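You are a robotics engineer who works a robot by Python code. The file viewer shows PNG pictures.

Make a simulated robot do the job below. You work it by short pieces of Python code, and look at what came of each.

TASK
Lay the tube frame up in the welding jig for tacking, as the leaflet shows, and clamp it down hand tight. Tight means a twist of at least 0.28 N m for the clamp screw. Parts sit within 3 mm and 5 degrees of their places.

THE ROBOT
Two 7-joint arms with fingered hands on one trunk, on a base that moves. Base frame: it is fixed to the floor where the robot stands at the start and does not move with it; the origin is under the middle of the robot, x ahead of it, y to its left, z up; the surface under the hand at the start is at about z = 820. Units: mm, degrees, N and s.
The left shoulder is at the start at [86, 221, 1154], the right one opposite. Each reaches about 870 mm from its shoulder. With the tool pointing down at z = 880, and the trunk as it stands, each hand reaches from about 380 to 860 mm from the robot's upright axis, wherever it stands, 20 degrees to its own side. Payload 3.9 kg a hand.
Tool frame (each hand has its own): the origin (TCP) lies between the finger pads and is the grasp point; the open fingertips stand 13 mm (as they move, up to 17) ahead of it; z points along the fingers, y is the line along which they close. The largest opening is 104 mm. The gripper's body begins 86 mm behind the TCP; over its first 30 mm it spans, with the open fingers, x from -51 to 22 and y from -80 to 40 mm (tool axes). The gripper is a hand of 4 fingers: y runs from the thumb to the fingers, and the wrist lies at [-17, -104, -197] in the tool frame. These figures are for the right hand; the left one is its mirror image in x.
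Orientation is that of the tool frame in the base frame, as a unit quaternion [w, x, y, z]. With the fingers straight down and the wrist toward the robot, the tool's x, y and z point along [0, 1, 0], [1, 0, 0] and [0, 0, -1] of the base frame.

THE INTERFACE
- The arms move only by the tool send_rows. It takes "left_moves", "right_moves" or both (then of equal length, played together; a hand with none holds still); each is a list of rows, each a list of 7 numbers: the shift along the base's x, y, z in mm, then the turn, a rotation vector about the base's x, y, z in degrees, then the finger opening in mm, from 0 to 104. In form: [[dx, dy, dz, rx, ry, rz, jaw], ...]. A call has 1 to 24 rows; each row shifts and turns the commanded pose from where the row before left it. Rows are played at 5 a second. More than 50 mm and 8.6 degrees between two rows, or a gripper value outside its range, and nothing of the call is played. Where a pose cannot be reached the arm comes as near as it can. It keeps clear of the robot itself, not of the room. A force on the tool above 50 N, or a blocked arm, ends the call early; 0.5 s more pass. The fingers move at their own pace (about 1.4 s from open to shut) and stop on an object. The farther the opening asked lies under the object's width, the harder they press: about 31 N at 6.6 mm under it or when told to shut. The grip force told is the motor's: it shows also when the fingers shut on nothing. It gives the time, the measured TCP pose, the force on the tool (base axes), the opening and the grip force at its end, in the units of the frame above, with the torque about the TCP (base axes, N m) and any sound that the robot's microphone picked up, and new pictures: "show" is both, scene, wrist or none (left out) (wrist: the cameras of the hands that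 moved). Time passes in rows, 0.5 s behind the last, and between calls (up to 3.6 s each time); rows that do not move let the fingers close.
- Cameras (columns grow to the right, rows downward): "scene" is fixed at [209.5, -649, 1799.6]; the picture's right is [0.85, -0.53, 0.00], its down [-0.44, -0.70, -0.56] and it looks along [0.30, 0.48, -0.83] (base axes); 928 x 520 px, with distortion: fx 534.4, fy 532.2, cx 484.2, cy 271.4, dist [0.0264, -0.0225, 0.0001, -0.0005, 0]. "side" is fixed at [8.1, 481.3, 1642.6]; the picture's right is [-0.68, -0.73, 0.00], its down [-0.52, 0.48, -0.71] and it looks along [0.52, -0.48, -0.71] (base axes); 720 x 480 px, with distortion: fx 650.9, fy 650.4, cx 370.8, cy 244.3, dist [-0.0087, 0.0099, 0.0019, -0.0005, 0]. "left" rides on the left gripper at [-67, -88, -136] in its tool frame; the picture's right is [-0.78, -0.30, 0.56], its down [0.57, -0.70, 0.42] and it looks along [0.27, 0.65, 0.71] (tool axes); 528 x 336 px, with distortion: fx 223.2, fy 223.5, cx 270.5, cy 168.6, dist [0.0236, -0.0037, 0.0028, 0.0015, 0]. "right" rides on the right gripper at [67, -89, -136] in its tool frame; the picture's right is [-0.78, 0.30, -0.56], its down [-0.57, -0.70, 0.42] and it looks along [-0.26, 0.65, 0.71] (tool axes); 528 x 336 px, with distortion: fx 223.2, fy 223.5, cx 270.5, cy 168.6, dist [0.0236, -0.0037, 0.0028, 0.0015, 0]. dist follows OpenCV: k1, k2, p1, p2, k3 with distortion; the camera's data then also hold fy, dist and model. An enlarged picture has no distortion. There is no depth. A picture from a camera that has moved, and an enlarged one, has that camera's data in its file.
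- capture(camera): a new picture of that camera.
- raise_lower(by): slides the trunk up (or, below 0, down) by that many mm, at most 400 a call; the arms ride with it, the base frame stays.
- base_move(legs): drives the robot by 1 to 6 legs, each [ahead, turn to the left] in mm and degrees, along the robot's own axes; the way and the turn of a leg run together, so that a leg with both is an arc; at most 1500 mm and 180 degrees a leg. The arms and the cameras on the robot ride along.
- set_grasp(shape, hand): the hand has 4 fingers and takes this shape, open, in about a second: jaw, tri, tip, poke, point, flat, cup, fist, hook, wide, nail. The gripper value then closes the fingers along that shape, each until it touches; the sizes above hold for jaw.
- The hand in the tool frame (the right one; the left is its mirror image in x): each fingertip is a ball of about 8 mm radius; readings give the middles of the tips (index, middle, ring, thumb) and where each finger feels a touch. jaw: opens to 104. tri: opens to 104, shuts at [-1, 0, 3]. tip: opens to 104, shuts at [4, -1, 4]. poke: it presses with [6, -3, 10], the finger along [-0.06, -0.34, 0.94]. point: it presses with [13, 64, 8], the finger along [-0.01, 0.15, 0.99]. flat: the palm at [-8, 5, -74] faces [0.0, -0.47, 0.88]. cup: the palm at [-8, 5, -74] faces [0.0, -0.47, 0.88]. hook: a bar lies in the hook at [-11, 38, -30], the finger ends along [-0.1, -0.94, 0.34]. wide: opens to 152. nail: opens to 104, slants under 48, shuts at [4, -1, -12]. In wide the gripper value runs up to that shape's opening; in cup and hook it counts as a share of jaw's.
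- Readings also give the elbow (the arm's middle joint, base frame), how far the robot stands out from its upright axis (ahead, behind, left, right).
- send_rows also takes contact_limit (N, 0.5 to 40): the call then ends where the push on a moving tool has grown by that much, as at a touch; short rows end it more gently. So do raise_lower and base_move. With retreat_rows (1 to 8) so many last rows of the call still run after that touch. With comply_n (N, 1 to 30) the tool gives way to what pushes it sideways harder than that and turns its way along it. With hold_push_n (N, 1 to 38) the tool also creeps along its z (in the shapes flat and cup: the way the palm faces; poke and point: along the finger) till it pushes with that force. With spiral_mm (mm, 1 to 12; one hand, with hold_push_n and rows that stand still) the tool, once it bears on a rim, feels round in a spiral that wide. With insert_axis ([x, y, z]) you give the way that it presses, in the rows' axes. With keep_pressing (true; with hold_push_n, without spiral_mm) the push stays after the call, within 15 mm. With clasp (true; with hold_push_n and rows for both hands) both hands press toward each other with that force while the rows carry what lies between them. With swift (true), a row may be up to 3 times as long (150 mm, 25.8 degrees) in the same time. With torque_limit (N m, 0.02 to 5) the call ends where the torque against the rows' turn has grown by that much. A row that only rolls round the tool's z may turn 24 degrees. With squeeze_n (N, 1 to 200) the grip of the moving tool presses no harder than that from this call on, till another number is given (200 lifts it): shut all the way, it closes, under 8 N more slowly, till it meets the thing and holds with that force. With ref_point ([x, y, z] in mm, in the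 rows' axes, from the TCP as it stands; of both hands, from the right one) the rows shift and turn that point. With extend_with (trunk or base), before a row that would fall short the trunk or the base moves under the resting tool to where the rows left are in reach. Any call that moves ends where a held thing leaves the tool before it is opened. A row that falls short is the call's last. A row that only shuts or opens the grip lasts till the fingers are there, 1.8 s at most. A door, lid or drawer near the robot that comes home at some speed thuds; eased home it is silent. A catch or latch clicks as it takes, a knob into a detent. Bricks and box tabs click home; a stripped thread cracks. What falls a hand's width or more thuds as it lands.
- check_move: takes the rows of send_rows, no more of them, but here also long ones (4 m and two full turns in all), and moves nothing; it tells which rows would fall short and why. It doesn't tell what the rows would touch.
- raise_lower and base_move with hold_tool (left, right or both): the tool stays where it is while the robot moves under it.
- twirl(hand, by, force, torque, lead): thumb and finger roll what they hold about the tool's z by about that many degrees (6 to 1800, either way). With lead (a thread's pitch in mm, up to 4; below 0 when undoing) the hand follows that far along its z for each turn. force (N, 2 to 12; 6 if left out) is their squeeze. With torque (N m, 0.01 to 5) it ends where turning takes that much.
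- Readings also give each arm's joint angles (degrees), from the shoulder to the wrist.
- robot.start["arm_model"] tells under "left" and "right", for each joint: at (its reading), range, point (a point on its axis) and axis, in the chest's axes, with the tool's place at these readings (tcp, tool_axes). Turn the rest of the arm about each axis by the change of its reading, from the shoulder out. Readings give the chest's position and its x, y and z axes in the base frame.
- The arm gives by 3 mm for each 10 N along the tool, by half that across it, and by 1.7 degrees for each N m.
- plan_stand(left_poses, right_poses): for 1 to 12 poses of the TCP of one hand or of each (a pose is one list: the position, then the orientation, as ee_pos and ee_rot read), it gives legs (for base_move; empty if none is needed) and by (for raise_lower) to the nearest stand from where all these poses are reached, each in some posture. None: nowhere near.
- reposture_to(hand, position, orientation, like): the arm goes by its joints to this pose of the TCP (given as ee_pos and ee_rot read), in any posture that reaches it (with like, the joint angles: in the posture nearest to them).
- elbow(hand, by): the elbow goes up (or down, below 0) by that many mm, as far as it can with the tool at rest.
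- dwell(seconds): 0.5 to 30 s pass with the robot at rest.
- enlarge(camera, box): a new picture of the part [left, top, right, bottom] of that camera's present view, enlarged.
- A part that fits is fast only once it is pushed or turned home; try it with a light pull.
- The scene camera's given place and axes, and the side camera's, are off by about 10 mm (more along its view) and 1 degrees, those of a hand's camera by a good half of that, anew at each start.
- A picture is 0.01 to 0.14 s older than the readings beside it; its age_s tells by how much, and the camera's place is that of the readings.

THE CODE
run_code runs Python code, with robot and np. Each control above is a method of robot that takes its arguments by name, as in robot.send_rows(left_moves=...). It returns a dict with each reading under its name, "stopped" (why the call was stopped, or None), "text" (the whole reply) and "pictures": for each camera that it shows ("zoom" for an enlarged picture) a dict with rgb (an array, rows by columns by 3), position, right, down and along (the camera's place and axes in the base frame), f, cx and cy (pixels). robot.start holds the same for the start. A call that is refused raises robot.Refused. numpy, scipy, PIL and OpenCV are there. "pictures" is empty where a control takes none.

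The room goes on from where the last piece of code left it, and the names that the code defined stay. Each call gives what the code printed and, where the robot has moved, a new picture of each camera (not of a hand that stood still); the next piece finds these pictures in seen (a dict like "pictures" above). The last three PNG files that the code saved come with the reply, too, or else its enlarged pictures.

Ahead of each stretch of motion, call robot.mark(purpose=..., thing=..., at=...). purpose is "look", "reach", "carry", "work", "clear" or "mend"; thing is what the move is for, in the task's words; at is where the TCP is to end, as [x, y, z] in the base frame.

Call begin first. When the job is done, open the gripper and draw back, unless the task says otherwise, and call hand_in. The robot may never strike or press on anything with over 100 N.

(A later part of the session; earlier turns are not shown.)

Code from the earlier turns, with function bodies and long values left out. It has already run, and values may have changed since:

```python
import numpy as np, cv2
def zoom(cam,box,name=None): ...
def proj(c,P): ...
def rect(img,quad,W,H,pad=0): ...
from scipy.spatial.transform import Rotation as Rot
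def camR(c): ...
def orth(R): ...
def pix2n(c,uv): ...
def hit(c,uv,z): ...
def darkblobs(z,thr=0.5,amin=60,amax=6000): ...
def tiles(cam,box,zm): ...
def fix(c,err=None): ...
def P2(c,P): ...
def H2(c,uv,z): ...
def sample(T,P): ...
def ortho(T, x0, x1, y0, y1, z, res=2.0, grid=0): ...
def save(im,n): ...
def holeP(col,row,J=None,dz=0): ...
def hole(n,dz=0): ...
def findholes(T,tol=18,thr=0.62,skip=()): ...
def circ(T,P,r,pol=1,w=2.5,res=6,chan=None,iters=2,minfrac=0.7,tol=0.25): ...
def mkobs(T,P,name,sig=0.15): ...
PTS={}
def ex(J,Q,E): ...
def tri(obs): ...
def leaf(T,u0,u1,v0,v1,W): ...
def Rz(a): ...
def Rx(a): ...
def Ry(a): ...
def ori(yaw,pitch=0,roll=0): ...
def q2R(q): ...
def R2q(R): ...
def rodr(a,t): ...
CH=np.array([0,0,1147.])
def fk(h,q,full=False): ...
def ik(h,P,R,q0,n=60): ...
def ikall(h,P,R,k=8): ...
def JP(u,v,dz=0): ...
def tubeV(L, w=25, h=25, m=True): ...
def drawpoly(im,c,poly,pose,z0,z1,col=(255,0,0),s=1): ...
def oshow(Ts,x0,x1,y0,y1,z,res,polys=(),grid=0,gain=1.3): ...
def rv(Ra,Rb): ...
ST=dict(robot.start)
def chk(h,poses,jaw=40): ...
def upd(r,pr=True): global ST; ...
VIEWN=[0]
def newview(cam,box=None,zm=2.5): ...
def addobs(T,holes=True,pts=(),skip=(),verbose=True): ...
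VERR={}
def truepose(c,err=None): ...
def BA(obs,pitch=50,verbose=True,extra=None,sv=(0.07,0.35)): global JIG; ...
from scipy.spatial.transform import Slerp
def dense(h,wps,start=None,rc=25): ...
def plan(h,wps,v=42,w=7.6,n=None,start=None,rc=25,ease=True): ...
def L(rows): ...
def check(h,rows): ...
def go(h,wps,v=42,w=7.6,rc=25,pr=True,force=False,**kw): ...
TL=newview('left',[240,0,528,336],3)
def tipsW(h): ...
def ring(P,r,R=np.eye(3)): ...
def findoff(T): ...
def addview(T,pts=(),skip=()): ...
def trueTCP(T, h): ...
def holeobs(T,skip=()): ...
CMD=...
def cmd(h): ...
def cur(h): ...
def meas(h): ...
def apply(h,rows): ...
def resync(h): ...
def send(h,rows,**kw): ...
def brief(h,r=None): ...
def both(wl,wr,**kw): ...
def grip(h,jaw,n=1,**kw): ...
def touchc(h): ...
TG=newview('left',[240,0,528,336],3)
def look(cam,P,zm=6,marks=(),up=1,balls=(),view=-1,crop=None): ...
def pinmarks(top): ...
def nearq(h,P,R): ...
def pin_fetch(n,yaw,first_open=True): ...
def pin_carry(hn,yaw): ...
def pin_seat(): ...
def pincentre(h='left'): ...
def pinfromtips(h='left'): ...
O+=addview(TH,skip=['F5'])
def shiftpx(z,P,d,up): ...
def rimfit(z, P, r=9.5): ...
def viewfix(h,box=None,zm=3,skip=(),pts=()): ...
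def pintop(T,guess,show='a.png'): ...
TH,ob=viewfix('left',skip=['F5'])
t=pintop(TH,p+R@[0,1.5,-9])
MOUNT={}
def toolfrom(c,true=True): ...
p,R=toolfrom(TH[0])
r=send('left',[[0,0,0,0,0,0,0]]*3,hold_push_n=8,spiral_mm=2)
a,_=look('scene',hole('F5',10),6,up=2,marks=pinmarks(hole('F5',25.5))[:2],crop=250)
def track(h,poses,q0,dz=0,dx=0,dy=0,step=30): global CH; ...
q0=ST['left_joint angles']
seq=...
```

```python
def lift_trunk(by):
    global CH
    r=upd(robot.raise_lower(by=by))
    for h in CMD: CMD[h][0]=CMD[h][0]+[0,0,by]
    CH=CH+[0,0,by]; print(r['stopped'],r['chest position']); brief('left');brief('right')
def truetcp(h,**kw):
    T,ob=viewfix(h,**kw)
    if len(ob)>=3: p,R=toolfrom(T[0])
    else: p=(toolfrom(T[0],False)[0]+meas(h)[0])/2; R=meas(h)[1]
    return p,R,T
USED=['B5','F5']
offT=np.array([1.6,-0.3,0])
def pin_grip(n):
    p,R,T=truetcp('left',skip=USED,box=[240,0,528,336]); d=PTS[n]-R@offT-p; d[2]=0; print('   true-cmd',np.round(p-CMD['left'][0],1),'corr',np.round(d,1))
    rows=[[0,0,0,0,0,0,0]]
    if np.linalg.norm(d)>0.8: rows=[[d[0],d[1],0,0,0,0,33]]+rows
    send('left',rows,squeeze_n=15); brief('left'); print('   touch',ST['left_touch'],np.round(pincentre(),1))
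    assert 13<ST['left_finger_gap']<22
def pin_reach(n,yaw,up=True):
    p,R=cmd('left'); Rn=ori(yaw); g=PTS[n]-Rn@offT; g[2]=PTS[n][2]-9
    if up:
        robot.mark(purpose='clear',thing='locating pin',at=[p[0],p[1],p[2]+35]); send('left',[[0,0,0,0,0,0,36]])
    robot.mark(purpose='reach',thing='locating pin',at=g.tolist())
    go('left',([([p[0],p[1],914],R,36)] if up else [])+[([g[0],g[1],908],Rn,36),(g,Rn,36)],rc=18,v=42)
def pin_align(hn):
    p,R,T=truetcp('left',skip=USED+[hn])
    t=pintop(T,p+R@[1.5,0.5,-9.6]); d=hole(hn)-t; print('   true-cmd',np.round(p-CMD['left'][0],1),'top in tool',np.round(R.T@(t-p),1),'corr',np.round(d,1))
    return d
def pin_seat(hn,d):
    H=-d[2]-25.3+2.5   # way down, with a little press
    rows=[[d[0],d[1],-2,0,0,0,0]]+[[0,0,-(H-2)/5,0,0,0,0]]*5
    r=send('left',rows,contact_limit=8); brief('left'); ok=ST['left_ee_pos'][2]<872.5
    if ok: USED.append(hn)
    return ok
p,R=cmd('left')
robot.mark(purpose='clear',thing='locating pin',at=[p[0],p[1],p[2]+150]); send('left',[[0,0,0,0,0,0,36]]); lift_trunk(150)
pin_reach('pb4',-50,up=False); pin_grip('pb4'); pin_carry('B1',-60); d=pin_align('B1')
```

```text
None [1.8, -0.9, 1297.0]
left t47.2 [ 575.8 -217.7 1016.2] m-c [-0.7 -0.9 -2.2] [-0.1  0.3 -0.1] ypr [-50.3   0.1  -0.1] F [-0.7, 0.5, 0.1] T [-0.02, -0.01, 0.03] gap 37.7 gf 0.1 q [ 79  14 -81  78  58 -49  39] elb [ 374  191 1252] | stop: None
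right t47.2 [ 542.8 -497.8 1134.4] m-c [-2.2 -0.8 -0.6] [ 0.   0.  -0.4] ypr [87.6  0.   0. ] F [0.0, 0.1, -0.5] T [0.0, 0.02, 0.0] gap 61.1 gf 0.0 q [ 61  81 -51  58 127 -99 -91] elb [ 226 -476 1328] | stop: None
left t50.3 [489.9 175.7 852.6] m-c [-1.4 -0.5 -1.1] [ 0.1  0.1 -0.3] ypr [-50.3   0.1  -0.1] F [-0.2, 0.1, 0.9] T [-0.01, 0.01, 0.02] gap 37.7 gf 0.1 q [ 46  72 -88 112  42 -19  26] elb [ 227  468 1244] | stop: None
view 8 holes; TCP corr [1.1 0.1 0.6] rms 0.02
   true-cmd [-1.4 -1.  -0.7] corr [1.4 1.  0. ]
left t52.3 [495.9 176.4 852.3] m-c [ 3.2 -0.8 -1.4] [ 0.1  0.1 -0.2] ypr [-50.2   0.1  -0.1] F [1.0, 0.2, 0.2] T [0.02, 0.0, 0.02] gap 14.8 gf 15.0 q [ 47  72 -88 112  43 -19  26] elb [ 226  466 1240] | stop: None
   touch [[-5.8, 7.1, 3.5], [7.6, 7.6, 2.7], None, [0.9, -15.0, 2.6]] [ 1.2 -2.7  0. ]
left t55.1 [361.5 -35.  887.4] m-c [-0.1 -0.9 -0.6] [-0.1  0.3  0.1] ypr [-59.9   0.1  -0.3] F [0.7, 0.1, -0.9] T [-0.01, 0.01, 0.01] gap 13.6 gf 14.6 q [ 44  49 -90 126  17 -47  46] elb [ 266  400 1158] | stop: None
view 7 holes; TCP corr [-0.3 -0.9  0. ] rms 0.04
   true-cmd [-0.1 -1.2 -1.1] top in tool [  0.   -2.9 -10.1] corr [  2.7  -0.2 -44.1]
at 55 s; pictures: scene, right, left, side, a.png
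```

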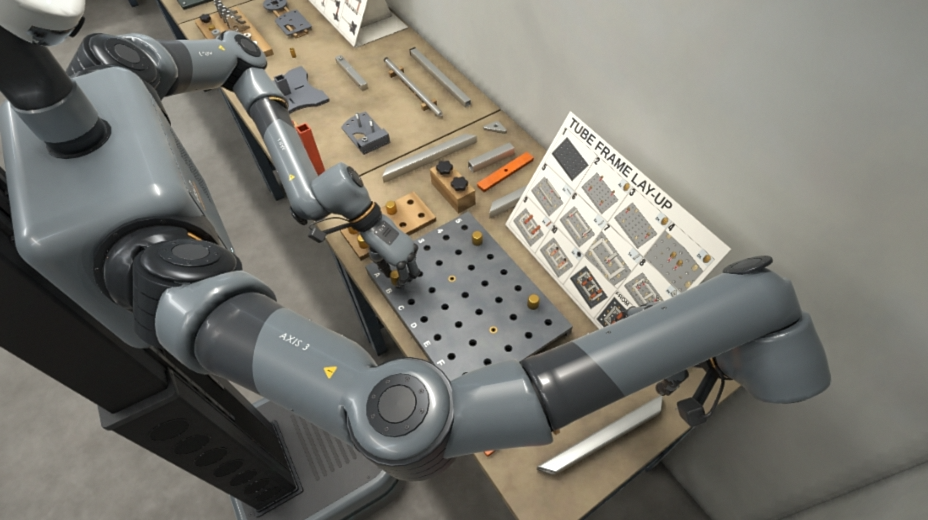

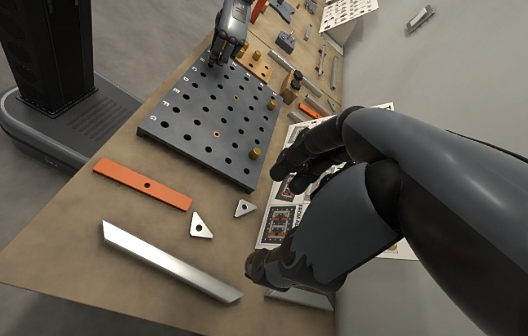

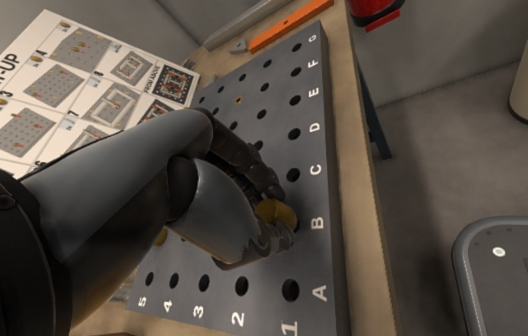

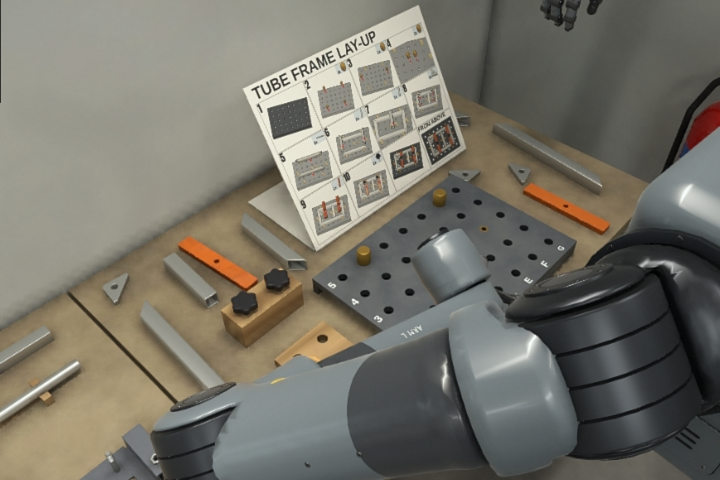

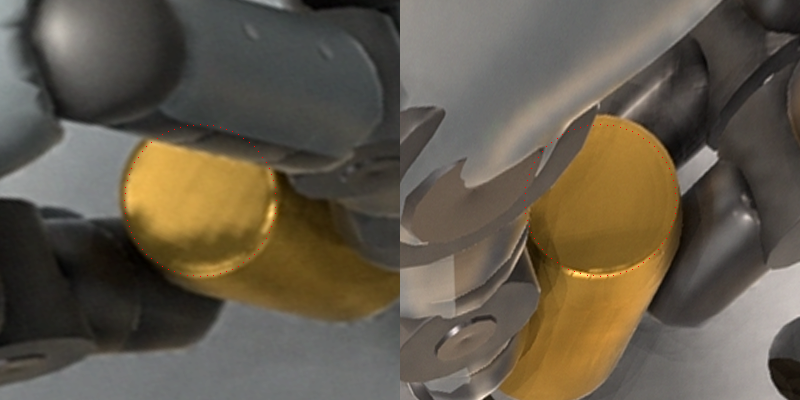

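```python
TRv,ob=viewfix('right',box=[130,0,300,200],zm=4,skip=USED)
t=hole('B1')-d
def pinmarks(top): return [ring(top,9.5),ring(top-[0,0,25.5],11.5),ring(top-[0,0,37.5],6.8)]
a,_=look('scene',t-[0,0,20],6,up=2.5,marks=pinmarks(t),crop=250)
b,_=look('left',t-[0,0,20],4,up=1.6,marks=pinmarks(t),crop=250,view=VIEWN[0]-1)
c,_=look('right',t-[0,0,20],6,up=5,marks=pinmarks(t),crop=250,view=VIEWN[0])
save(np.hstack([a,b,c]),'a.png')
```

```text
view 28 holes; TCP corr [-0.7  0.7 -0.4] rms 0.04
at 55 s; pictures: a.png
```

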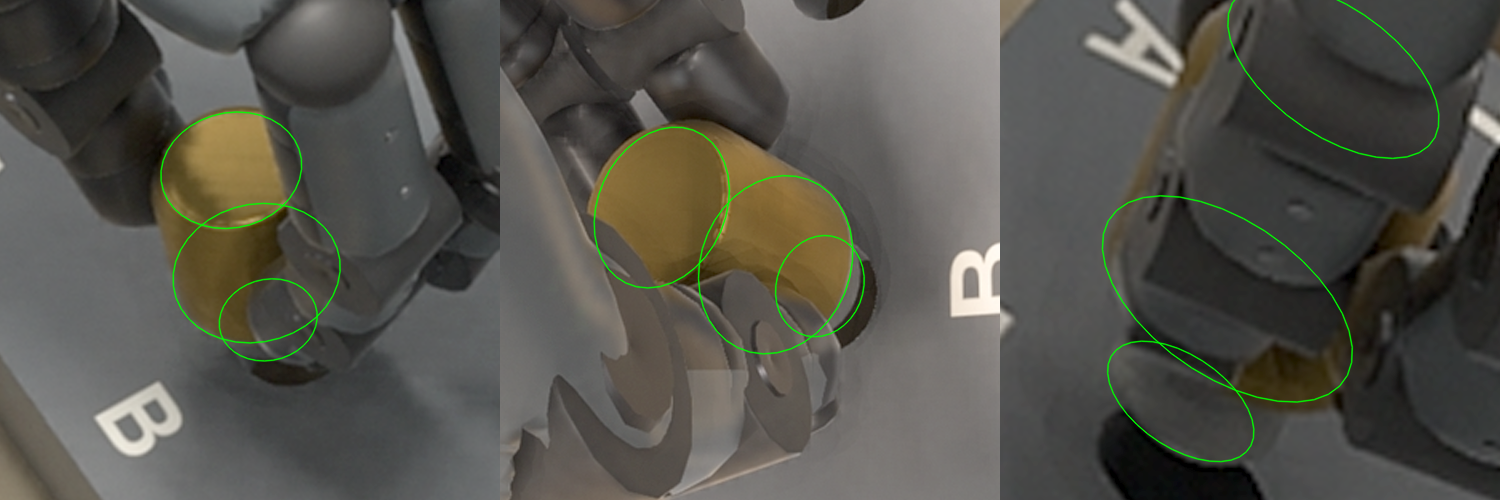

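```python
ok=pin_seat('B1',d); print(ok)
if ok:
    pin_reach('pb3',-50); pin_grip('pb3'); pin_carry('F1',-50); d=pin_align('F1')
```

```text
left t56.6 [364.6 -35.1 868.2] m-c [ 0.3 -0.8  1.5] [-0.2  0.2  0.1] ypr [-59.9  -0.1  -0.3] F [0.3, 0.3, 3.1] T [0.03, 0.04, -0.02] gap 13.6 gf 15.2 q [ 42  48 -90 123  16 -45  46] elb [ 262  396 1153] | stop: None
True
left t61.0 [441.9 171.1 855.4] m-c [ 0.6 -1.3  1.7] [-0.1  0.2 -0.1] ypr [-50.1   0.1  -0.2] F [0.5, 0.4, 0.4] T [0.03, 0.0, -0.02] gap 35.3 gf 0.1 q [ 40  77 -86 120  29 -20  35] elb [ 195  482 1242] | stop: None
view 11 holes; TCP corr [-0.7 -0.2 -1.7] rms 0.04
   true-cmd [-1.7  0.2  0.3] corr [ 1.7 -0.2  0. ]
left t62.9 [443.8 173.2 854.2] m-c [0.8 1.  0.5] [-0.1  0.2 -0.1] ypr [-50.1   0.1  -0.2] F [0.7, -0.1, 0.3] T [0.01, 0.0, 0.02] gap 17.0 gf 15.2 q [ 40  76 -86 120  29 -20  35] elb [ 195  484 1241] | stop: None
   touch [[-6.3, 7.1, 3.6], [7.9, 7.9, 3.0], None, [-0.2, -14.1, 2.6]] [ 1.2 -2.1  0. ]
left t66.6 [ 378.7 -232.8  887.5] m-c [ 1.6  0.9 -0.5] [-0.1  0.2 -0.1] ypr [-50.1   0.1  -0.2] F [-0.6, -0.5, -1.0] T [-0.02, -0.02, -0.01] gap 14.0 gf 14.8 q [ 53   9 -89  96  18 -60  61] elb [ 312  206 1120] | stop: None
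view: few holes 2
   true-cmd [ 1.4  0.6 -0.7] top in tool [-0.1 -1.3 -8.6] corr [  0.5  -0.3 -43. ]
at 67 s; pictures: scene, left, side, a.png
```

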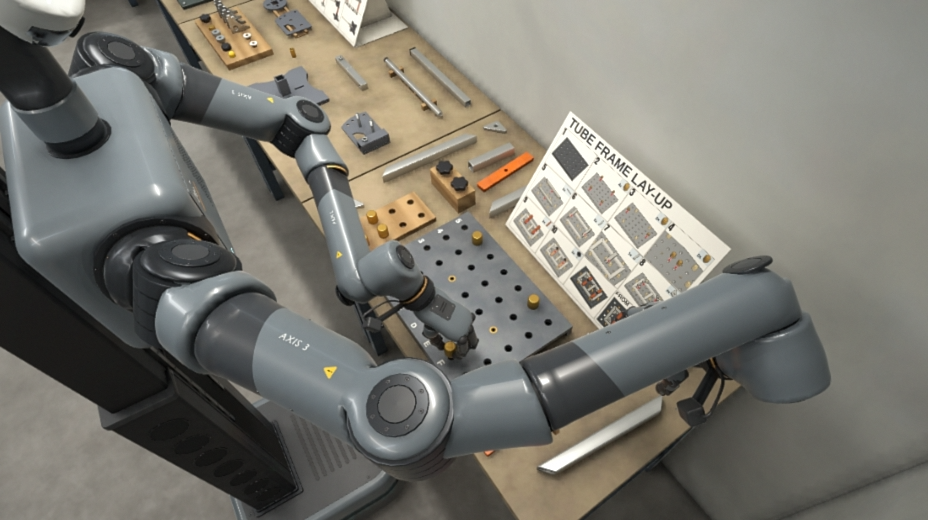

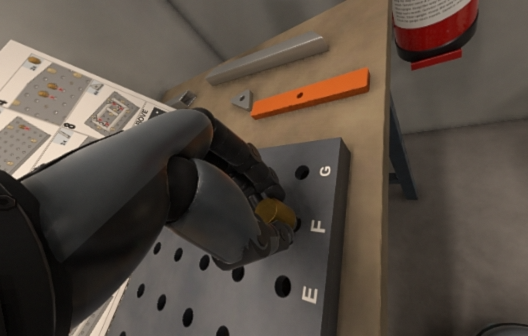

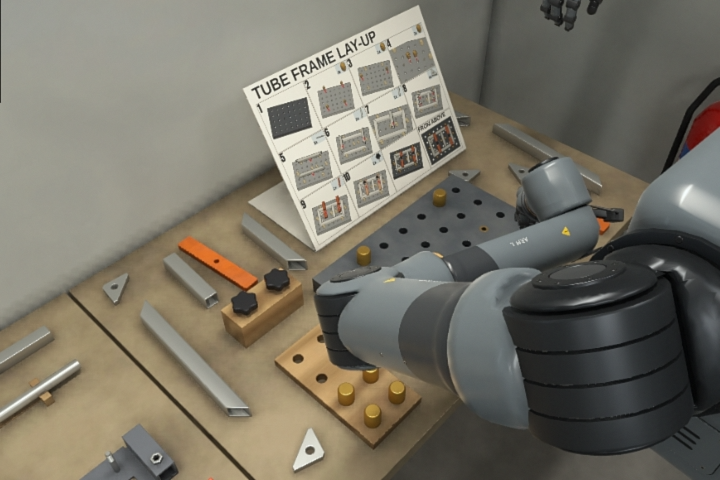

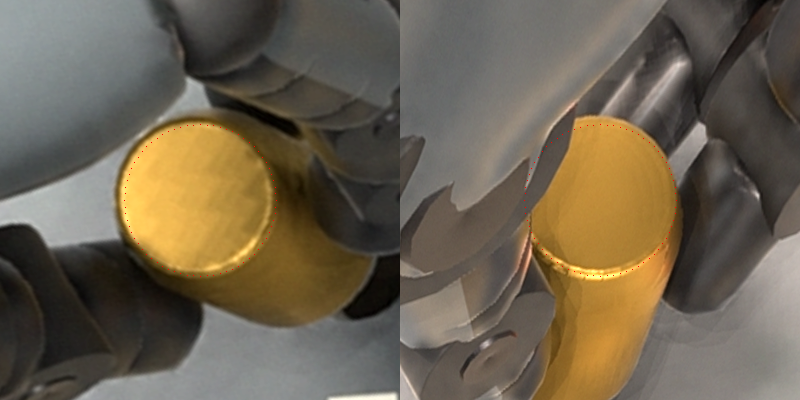

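```python
def pin_align(hn):
    p,R,T=truetcp('left',skip=USED+[hn],box=[100,60,450,336])
    t=pintop(T,p+R@[1.0,-1,-9.6]); d=hole(hn)-t; print('   true-cmd',np.round(p-CMD['left'][0],1),'top in tool',np.round(R.T@(t-p),1),'corr',np.round(d,1))
    return d
def pin_grip(n):
    p,R,T=truetcp('left',skip=USED,box=[240,0,528,336]); d=PTS[n]-R@offT-p; d[2]=0; print('   true-cmd',np.round(p-CMD['left'][0],1),'corr',np.round(d,1))
    rows=[[0,0,0,0,0,0,0]]
    if np.linalg.norm(d)>2.2: rows=[[d[0]*.6,d[1]*.6,0,0,0,0,33]]+rows
    send('left',rows,squeeze_n=15); brief('left'); print('   touch',ST['left_touch'],np.round(pincentre(),1))
    assert 12<ST['left_finger_gap']<22
d=pin_align('F1')
if np.linalg.norm(d[:2])<2.5:
    ok=pin_seat('F1',d); print(ok)
    if ok:
        pin_reach('pb2',-60); pin_grip('pb2'); pin_carry('A3',-50); d=pin_align('A3')
```

```text
view 8 holes; TCP corr [-0.5  0.2  0.3] rms 0.06
   true-cmd [ 0.6  0.5 -0.7] top in tool [ 0.7 -1.  -8.1] corr [  0.5  -0.4 -42.6]
left t68.2 [ 380.1 -233.9  870.5] m-c [2.5 0.2 2.3] [-0.2  0.2 -0.1] ypr [-50.1  -0.   -0.3] F [0.0, 0.5, 3.9] T [-0.02, -0.03, -0.03] gap 13.9 gf 15.0 q [ 52   8 -90  92  17 -58  61] elb [ 307  201 1114] | stop: None
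True
left t73.6 [394.5 169.6 854.7] m-c [3.2 0.9 1. ] [-0.2  0.2  0. ] ypr [-60.   -0.1  -0.3] F [1.6, 3.3, 2.9] T [-0.2, -0.03, 0.07] gap 35.3 gf 0.1 q [ 42  80 -94 125  29 -16  28] elb [ 186  488 1263] | stop: None
view 8 holes; TCP corr [0.7 0.3 0.1] rms 0.03
   true-cmd [2.  1.2 0.9] corr [-2.  -1.2  0. ]
left t74.9 [391.3 168.4 854.1] m-c [1.2 0.4 0.4] [ 0.1  0.3 -0.1] ypr [-60.1   0.2  -0.2] F [-1.6, 4.0, 1.3] T [0.02, 0.02, 0.01] gap 21.9 gf 14.9 q [ 42  80 -94 126  28 -16  28] elb [ 183  490 1261] | stop: None
   touch [[-4.0, 10.9, 2.5], [8.4, 11.6, 1.8], None, [1.1, -10.3, 2.1]] [2.7 1.4 0. ]
left t77.3 [458.9  23.3 888.2] m-c [1.2 0.1 0.2] [-0.2  0.2 -0.1] ypr [-50.1  -0.   -0.3] F [0.5, 0.6, -0.9] T [0.02, -0.01, -0.03] gap 21.2 gf 15.4 q [ 50  56 -88 118  26 -39  48] elb [ 274  418 1197] | stop: None
view 12 holes; TCP corr [-1.  -0.7 -0.9] rms 0.03
   true-cmd [-0.3  0.4 -1.3] top in tool [ 2.3  4.  -9.6] corr [ -3.1   2.5 -43.4]
at 77 s; pictures: scene, left, side, a.png
```

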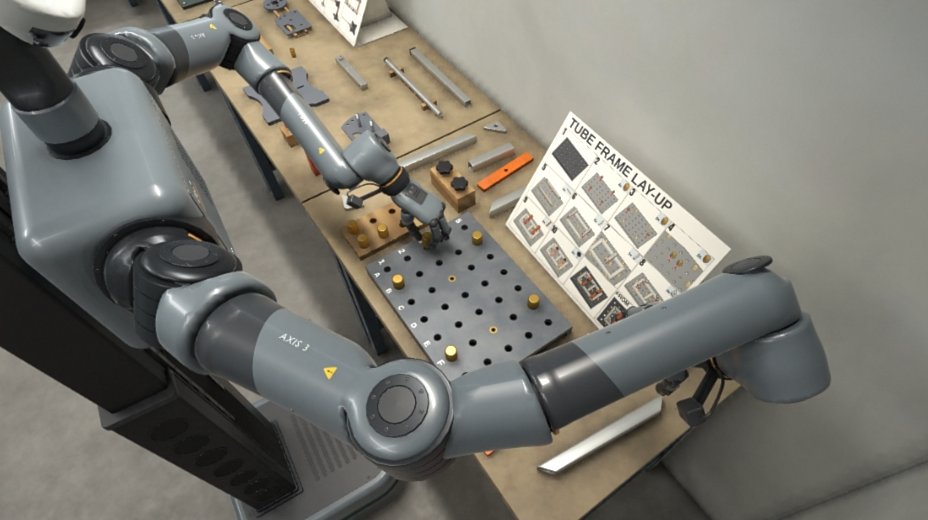

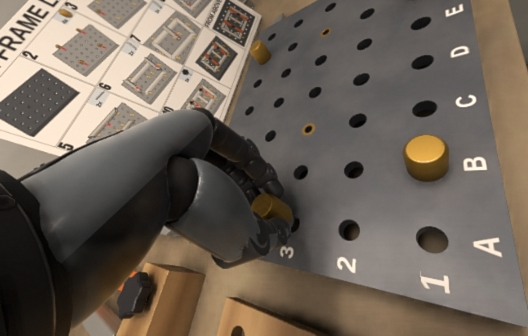

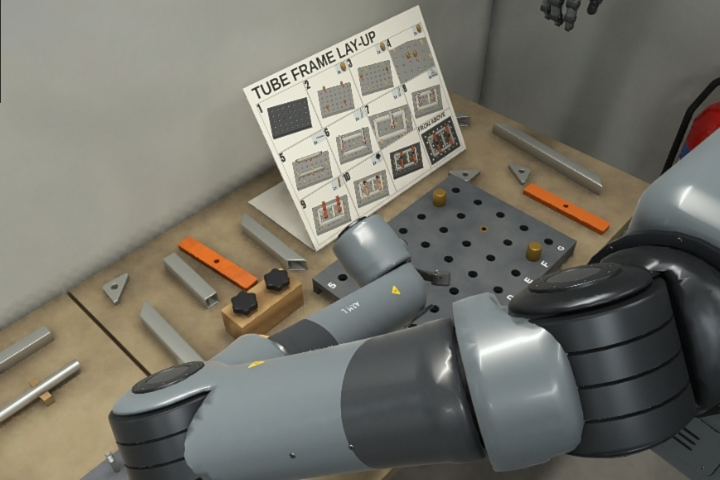

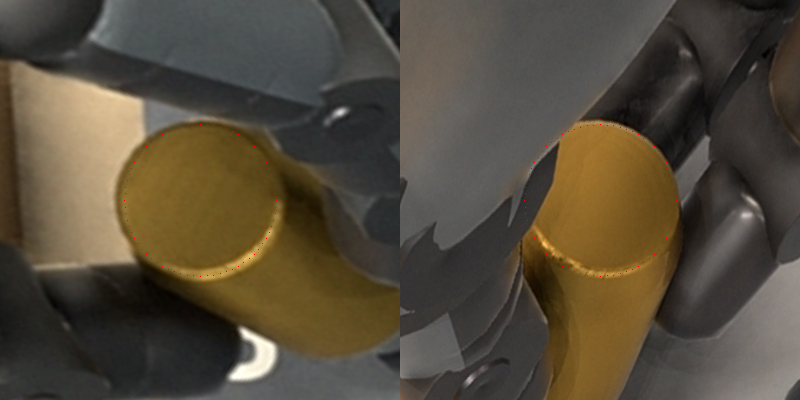

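```python
vl=VIEWN[0]
TRv,ob=viewfix('right',box=[130,0,300,200],zm=4,skip=USED); vr=VIEWN[0]
t=hole('A3')-d
a,za=look('scene',t-[0,0,20],6,up=3.5,marks=pinmarks(t),crop=300)
b,zb=look('left',t-[0,0,20],4,up=2,marks=pinmarks(t),crop=300,view=vl)
c,zc=look('right',t-[0,0,20],6,up=6,marks=pinmarks(t),crop=300,view=vr)
save(np.hstack([a,b,c]),'a.png')
a,za=look('scene',PTS['pa1']+[25,25,0],6,up=1.5,marks=[ring(PTS[n],9.5) for n in('pa1','pb1','pa2')],crop=300); save(a,'b.png')
print(ST['left_touch'],ST['left_fingertips'])
```

```text
view 26 holes; TCP corr [-0.7  0.7 -0.4] rms 0.03
[[-5.2, 10.8, 2.7], [7.8, 12.3, 2.2], None, [1.0, -9.5, 3.0]] [[-8.1, 15.9, 2.8], [11.0, 16.9, 2.7], [29.6, -5.5, -63.6], [0.2, -16.2, 1.6]]
at 77 s; pictures: a.png, b.png
```

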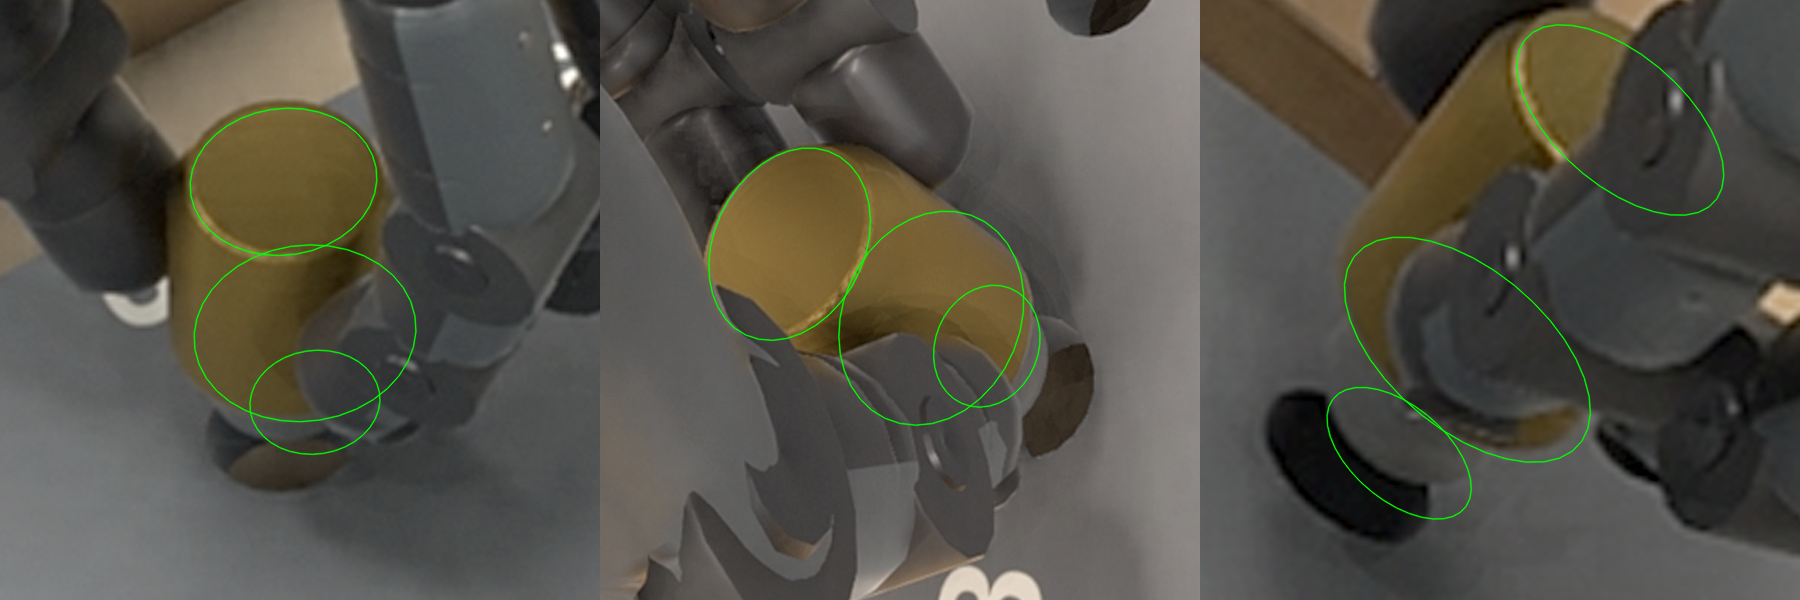

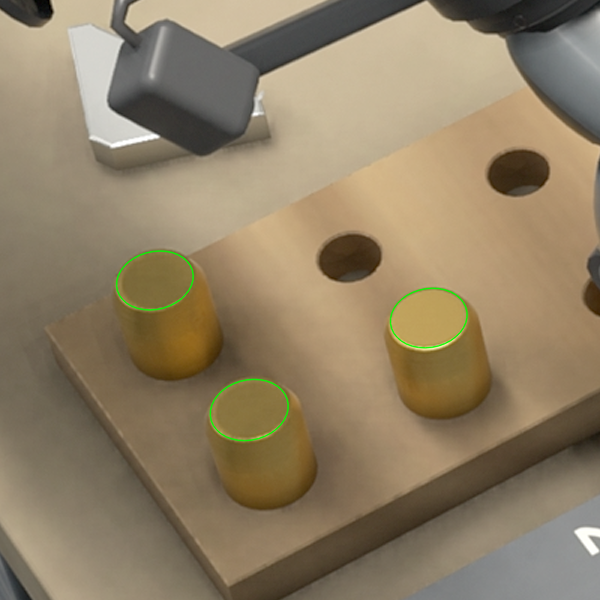

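```python
def pinmarks2(top,ax):
    ax=np.array(ax,float);ax/=np.linalg.norm(ax); Rr=Rot.align_vectors([ax],[[0,0,-1]])[0].as_matrix()
    return [ring(top,9.5,Rr),ring(top+ax*25.2,11.5,Rr),ring(top+ax*37.2,6.8,Rr)]
def pinshow(t,ax,vl,vr=None,n='a.png'):
    m=pinmarks2(t,ax)
    a,za=look('scene',t-[0,0,20],6,up=3.5,marks=m,crop=300)
    b,zb=look('left',t-[0,0,20],4,up=2,marks=m,crop=300,view=vl)
    ims=[a,b]
    if vr is not None: ims.append(look('right',t-[0,0,20],6,up=6,marks=m,crop=300,view=vr)[0])
    save(np.hstack(ims),n)
ax=np.array([-0.643*2.0,0.766*2.0,-25.5])
pinshow(t,ax,vl,vr)
```

```text
at 77 s; pictures: a.png
```

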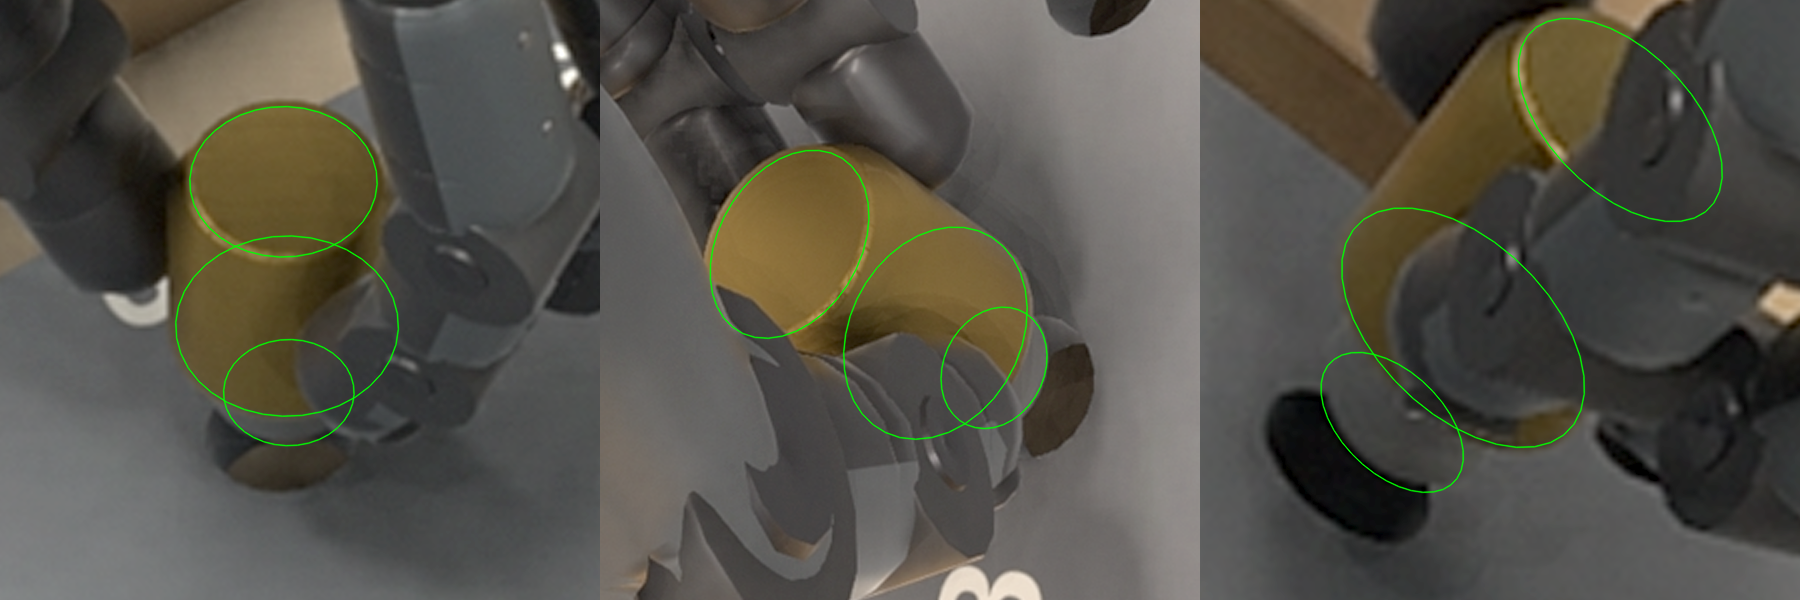

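```python
def pin_seat2(hn,t,ax):
    p=CMD['left'][0]+np.array([0,0,-1.0]); ax=np.array(ax,float)/np.linalg.norm(ax)
    Q=Rot.align_vectors([[0,0,-1]],[ax])[0]; t2=p+Q.apply(t-p); d=hole(hn)-t2; w=Q.as_rotvec(degrees=True)
    H=-d[2]-25.3+2.5
    rows=[[d[0],d[1],-1,*w,0],[0,0,-2,0,0,0,0]]+[[0,0,-(H-3)/4,0,0,0,0]]*4
    r=send('left',rows,contact_limit=8); brief('left'); ok=ST['left_ee_pos'][2]<872.5
    if ok: USED.append(hn)
    return ok
ax=np.array([-1.55,1.5,-25.5])
ok=pin_seat2('A3',t,ax); print(ok)
if ok:
    pin_reach('pa2',-56); pin_grip('pa2'); pin_carry('G3',-50); d=pin_align('G3'); pinshow(hole('G3')-d,[0,0,-1],VIEWN[0])
```

```text
left t79.0 [456.1  24.6 868.9] m-c [ 0.9 -0.5  1.8] [-0.2  0.1 -0.2] ypr [-50.2  -4.9   0.3] F [0.2, -0.5, 3.1] T [-0.05, -0.05, 0.01] gap 21.2 gf 14.8 q [ 42  56 -85 116  15 -34  50] elb [ 253  423 1173] | stop: None
True
left t82.3 [393.7 120.1 853.6] m-c [-1.4  1.3 -0.1] [ 0.2  0.2 -0.2] ypr [-56.2   0.3  -0. ] F [-0.4, 0.2, -0.2] T [0.02, 0.04, 0.01] gap 34.3 gf 0.1 q [ 39  73 -90 125  18 -25  40] elb [ 202  476 1230] | stop: None
view 8 holes; TCP corr [ 0.2 -0.7  1. ] rms 0.04
   true-cmd [-1.   1.  -0.5] corr [ 1. -1.  0.]
left t83.8 [393.7 120.1 853.7] m-c [-1.4  1.3  0. ] [ 0.2  0.2 -0.2] ypr [-56.2   0.3  -0. ] F [0.1, -0.6, 0.2] T [-0.01, 0.01, 0.02] gap 16.2 gf 11.2 q [ 39  73 -90 125  18 -25  40] elb [ 201  477 1226] | stop: None
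   touch [[-4.8, 10.3, 3.3], [9.9, 10.1, 3.3], None, [1.8, -11.1, 3.3]] [2.4 0.9 0. ]
left t87.5 [ 480.2 -276.3  886.8] m-c [-0.5 -0.4 -1.2] [ 0.1  0.1 -0.4] ypr [-50.4   0.1  -0.1] F [-0.2, 0.6, -0.7] T [0.0, 0.01, 0.0] gap 13.6 gf 15.1 q [ 65   0 -88  70  35 -46  52] elb [ 333  142 1166] | stop: None
view 5 holes; TCP corr [-0.2 -0.4  0.2] rms 0.13
   true-cmd [-1.   0.3 -1.8] top in tool [ 1.2  1.5 -9.6] corr [  0.1   1.4 -43. ]
at 87 s; pictures: scene, left, side, a.png
```

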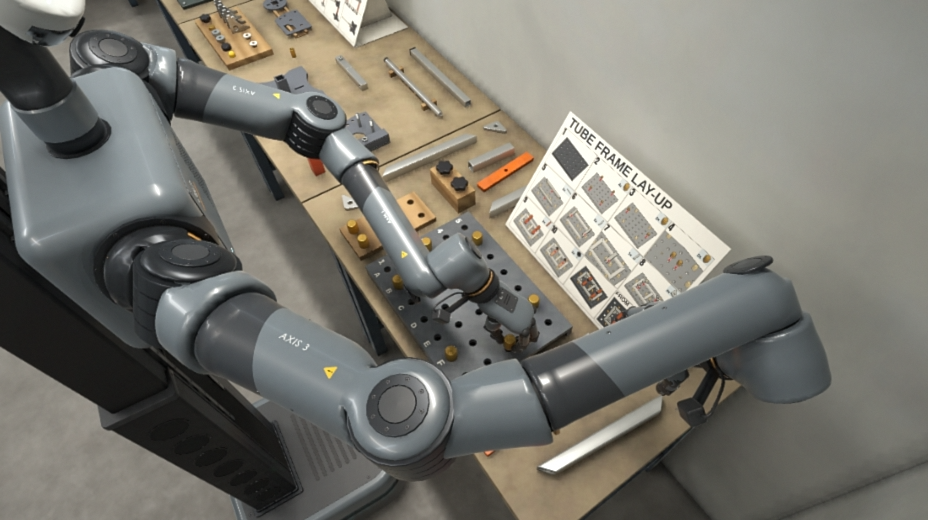

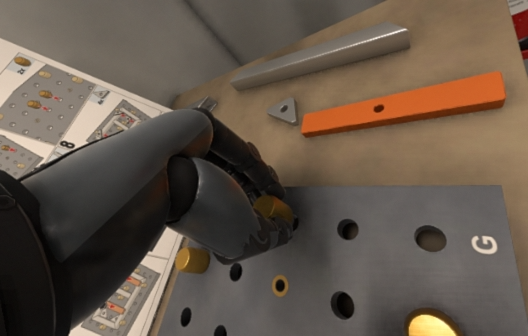

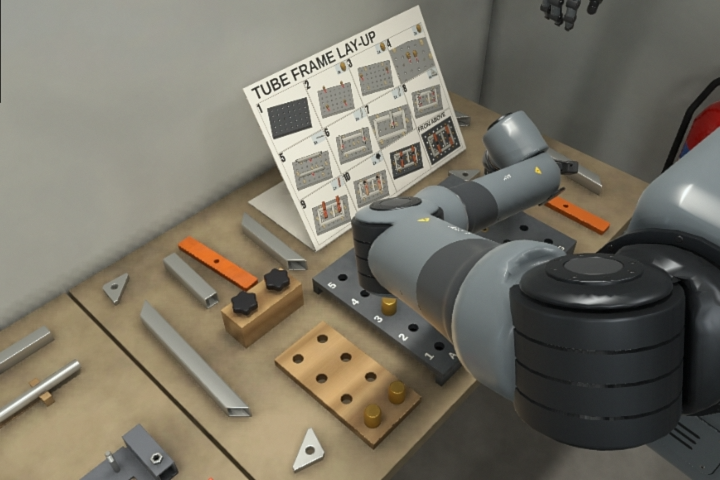

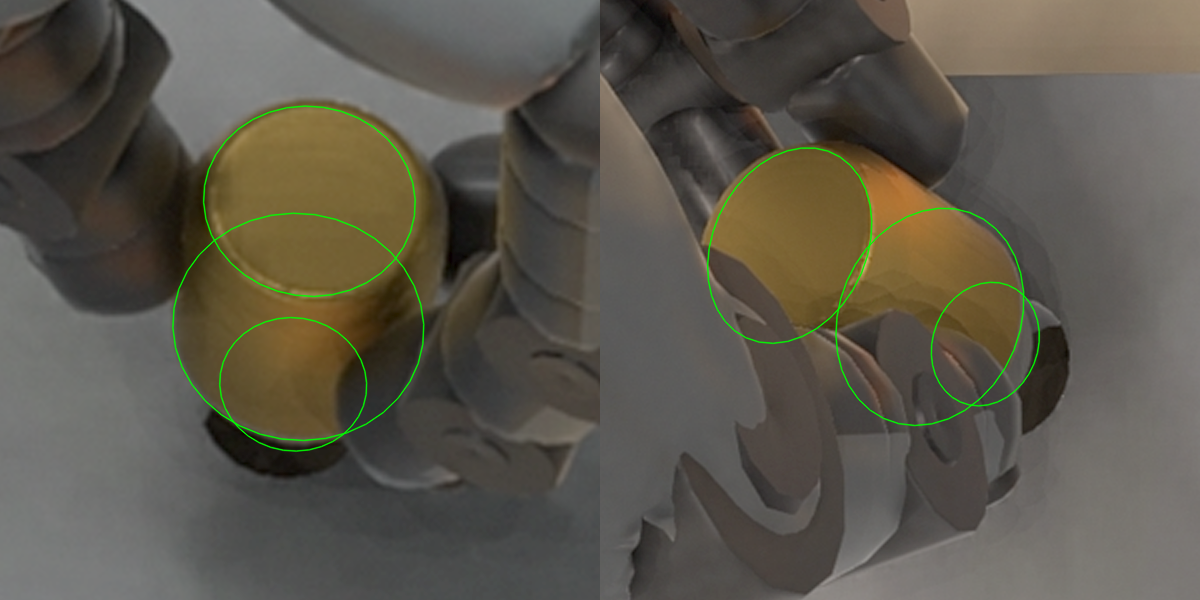

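```python
ok=pin_seat('G3',d+[-0.2,0,0]); print(ok)
print(nearq('left',PTS['pa1']-[0,0,9],ori(-62)))
if ok:
    pin_reach('pa1',-62); pin_grip('pa1'); pin_carry('E3',-50); d=pin_align('E3'); pinshow(hole('E3')-d,[0,0,-1],VIEWN[0])
```

```text
left t88.9 [ 481.8 -275.1  881.4] m-c [0. 0. 0.] [0. 0. 0.] ypr [-50.2   0.1   0. ] F [0.9, 0.4, 1.9] T [-0.04, -0.06, 0.01] gap 13.5 gf 15.2 q [ 64  -1 -88  69  35 -46  52] elb [ 330  142 1162] | stop: stopped in row 5 (left hand): the force on the tool changed by as much as was asked; the commanded pose now lies on the row's line, as far along as the tool got
False
(array([ 39,  76, -96, 130,  10, -23,  41]), np.float64(0.0), 14)
at 89 s; pictures: scene, left, side
```

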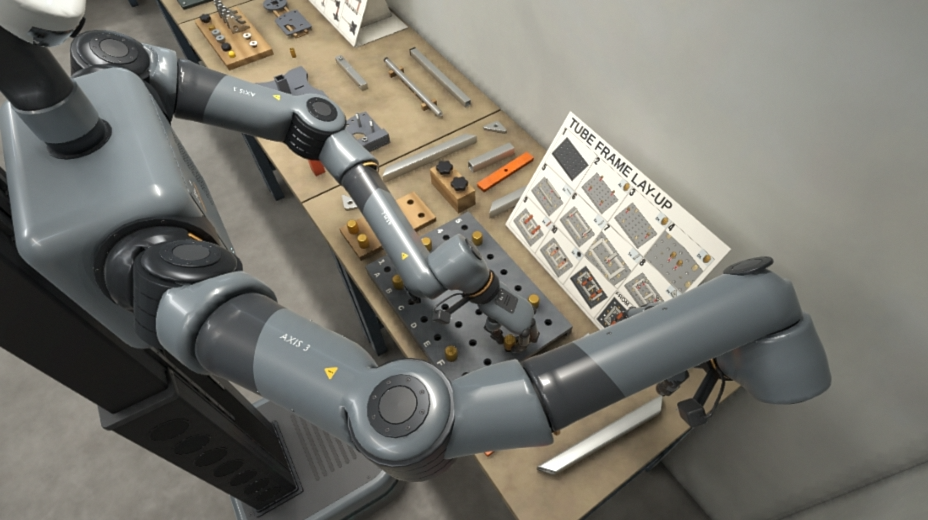

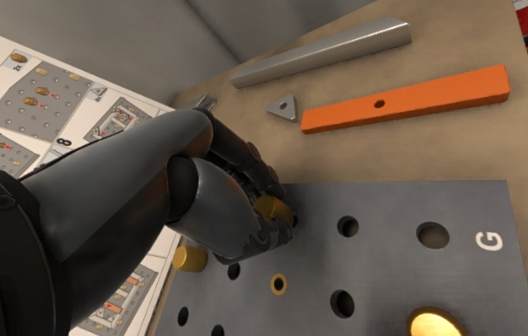

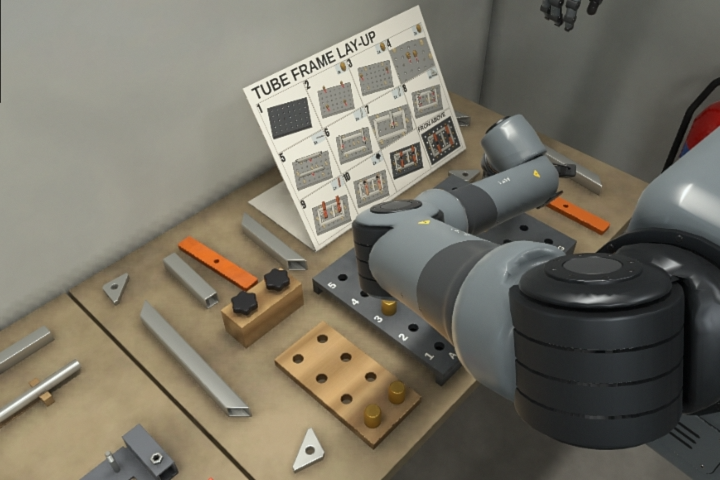

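```python
d=pin_align('G3'); vl=VIEWN[0]
TRv,ob=viewfix('right',box=[130,0,300,200],zm=4,skip=USED+['G3']); vr=VIEWN[0]
pinshow(hole('G3')-d,[0,0,-1],vl,vr)
```

```text
view 4 holes; TCP corr [-0.1  0.1  0.8] rms 0.03
   true-cmd [-0.9  0.8 -0.3] top in tool [ 1.4  1.7 -8.6] corr [ -1.4   0.1 -36.9]
view 13 holes; TCP corr [-0.5  0.6 -0.6] rms 0.04
at 89 s; pictures: a.png
```

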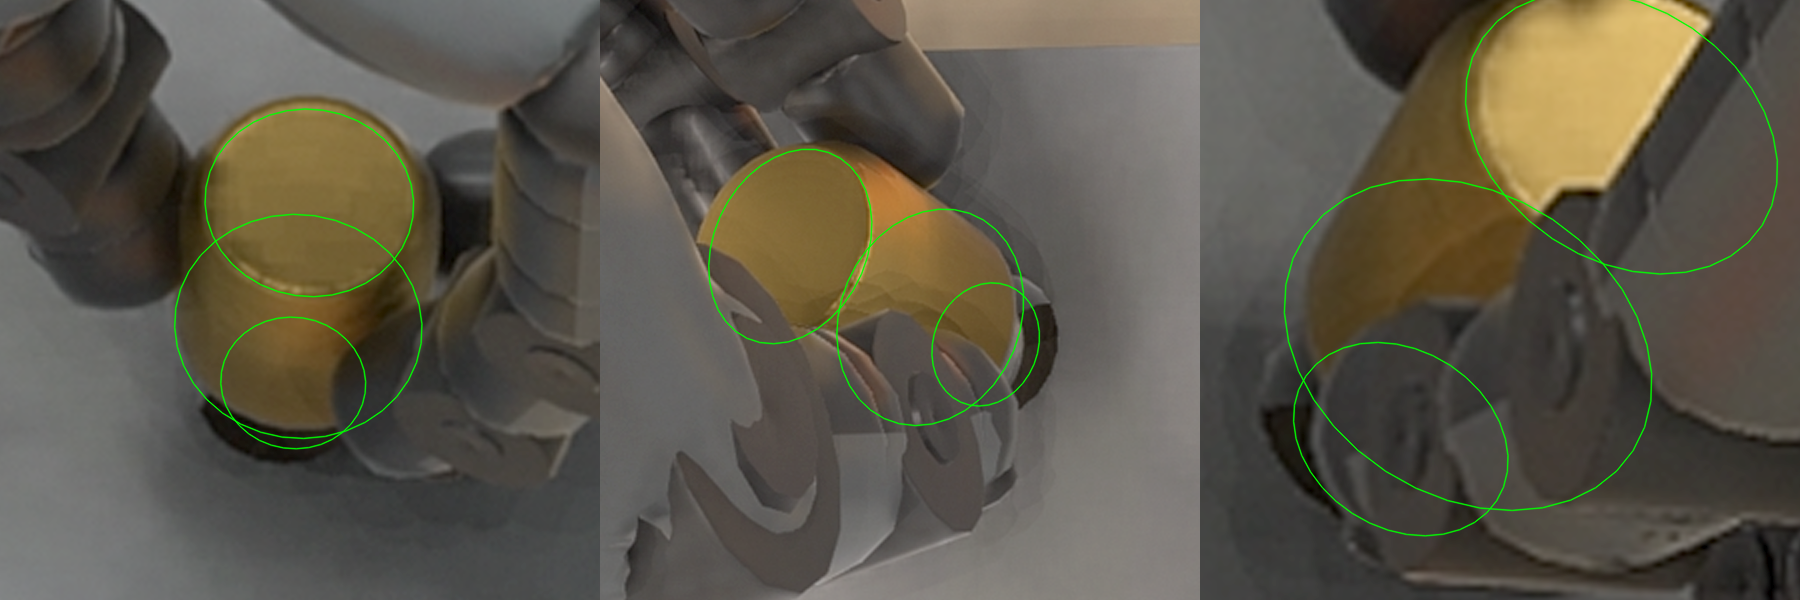

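```python
rows=[[-2.2,0,1,0,0,0,0],[0,0,0,0,0,0,0]]+[[0,0,-3.8,0,0,0,0]]*4
r=send('left',rows,contact_limit=8); brief('left'); ok=ST['left_ee_pos'][2]<872.5; print(ok)
if ok:
    USED.append('G3')
    pin_reach('pa1',-62); pin_grip('pa1'); pin_carry('E3',-50); d=pin_align('E3'); vl=VIEWN[0]
    TRv,ob=viewfix('right',box=[130,0,300,200],zm=4,skip=USED+['E3']); vr=VIEWN[0]
    pinshow(hole('E3')-d,[0,0,-1],vl,vr)
```

```text
left t90.4 [ 478.4 -274.9  869.5] m-c [-1.2  0.2  2.3] [-0.1  0.1  0. ] ypr [-50.2   0.   -0.1] F [2.2, -0.8, 5.5] T [-0.05, -0.02, 0.04] gap 13.4 gf 15.1 q [ 63  -2 -89  67  34 -44  52] elb [ 322  138 1153] | stop: None
True
left t96.5 [344.2 115.4 851.5] m-c [-0.7  0.2 -2.2] [-0.2  0.3  0. ] ypr [-62.   -0.   -0.4] F [0.0, 0.2, 0.5] T [0.0, 0.0, -0.02] gap 36.3 gf 0.1 q [ 37  76 -94 130  11 -23  40] elb [ 185  489 1234] | stop: None
view 6 holes; TCP corr [ 0.7 -0.2 -0. ] rms 0.03
   true-cmd [-2.3  0.7 -1.9] corr [ 2.3 -0.7  0. ]
left t98.1 [345.4 114.3 852.6] m-c [-0.9 -0.5 -1.1] [-0.2  0.3  0. ] ypr [-62.   -0.   -0.4] F [0.5, -0.1, -0.1] T [-0.01, 0.0, 0.03] gap 17.8 gf 6.4 q [ 37  76 -94 130  11 -23  40] elb [ 186  485 1233] | stop: None
   touch [[-4.4, 7.8, 3.8], [6.4, 9.3, 3.8], None, [1.3, -13.8, 3.0]] [ 2.3 -1.9  0. ]
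left t101.4 [ 473.2 -176.5  885.4] m-c [ 0.2 -0.3 -2.6] [-0.2  0.3 -0.1] ypr [-50.1   0.   -0.4] F [-1.2, 0.2, -1.4] T [0.01, 0.02, 0.04] gap 15.6 gf 14.4 q [ 60  20 -89  93  29 -48  55] elb [ 336  248 1161] | stop: None
view 10 holes; TCP corr [-0.6 -0.2 -0.1] rms 0.03
   true-cmd [-1.2  0.6 -2.2] top in tool [  3.1  -0.  -11.1] corr [ -0.1  -1.4 -44. ]
view 18 holes; TCP corr [-0.6  0.8 -0.5] rms 0.04
at 101 s; pictures: scene, left, side, a.png
```

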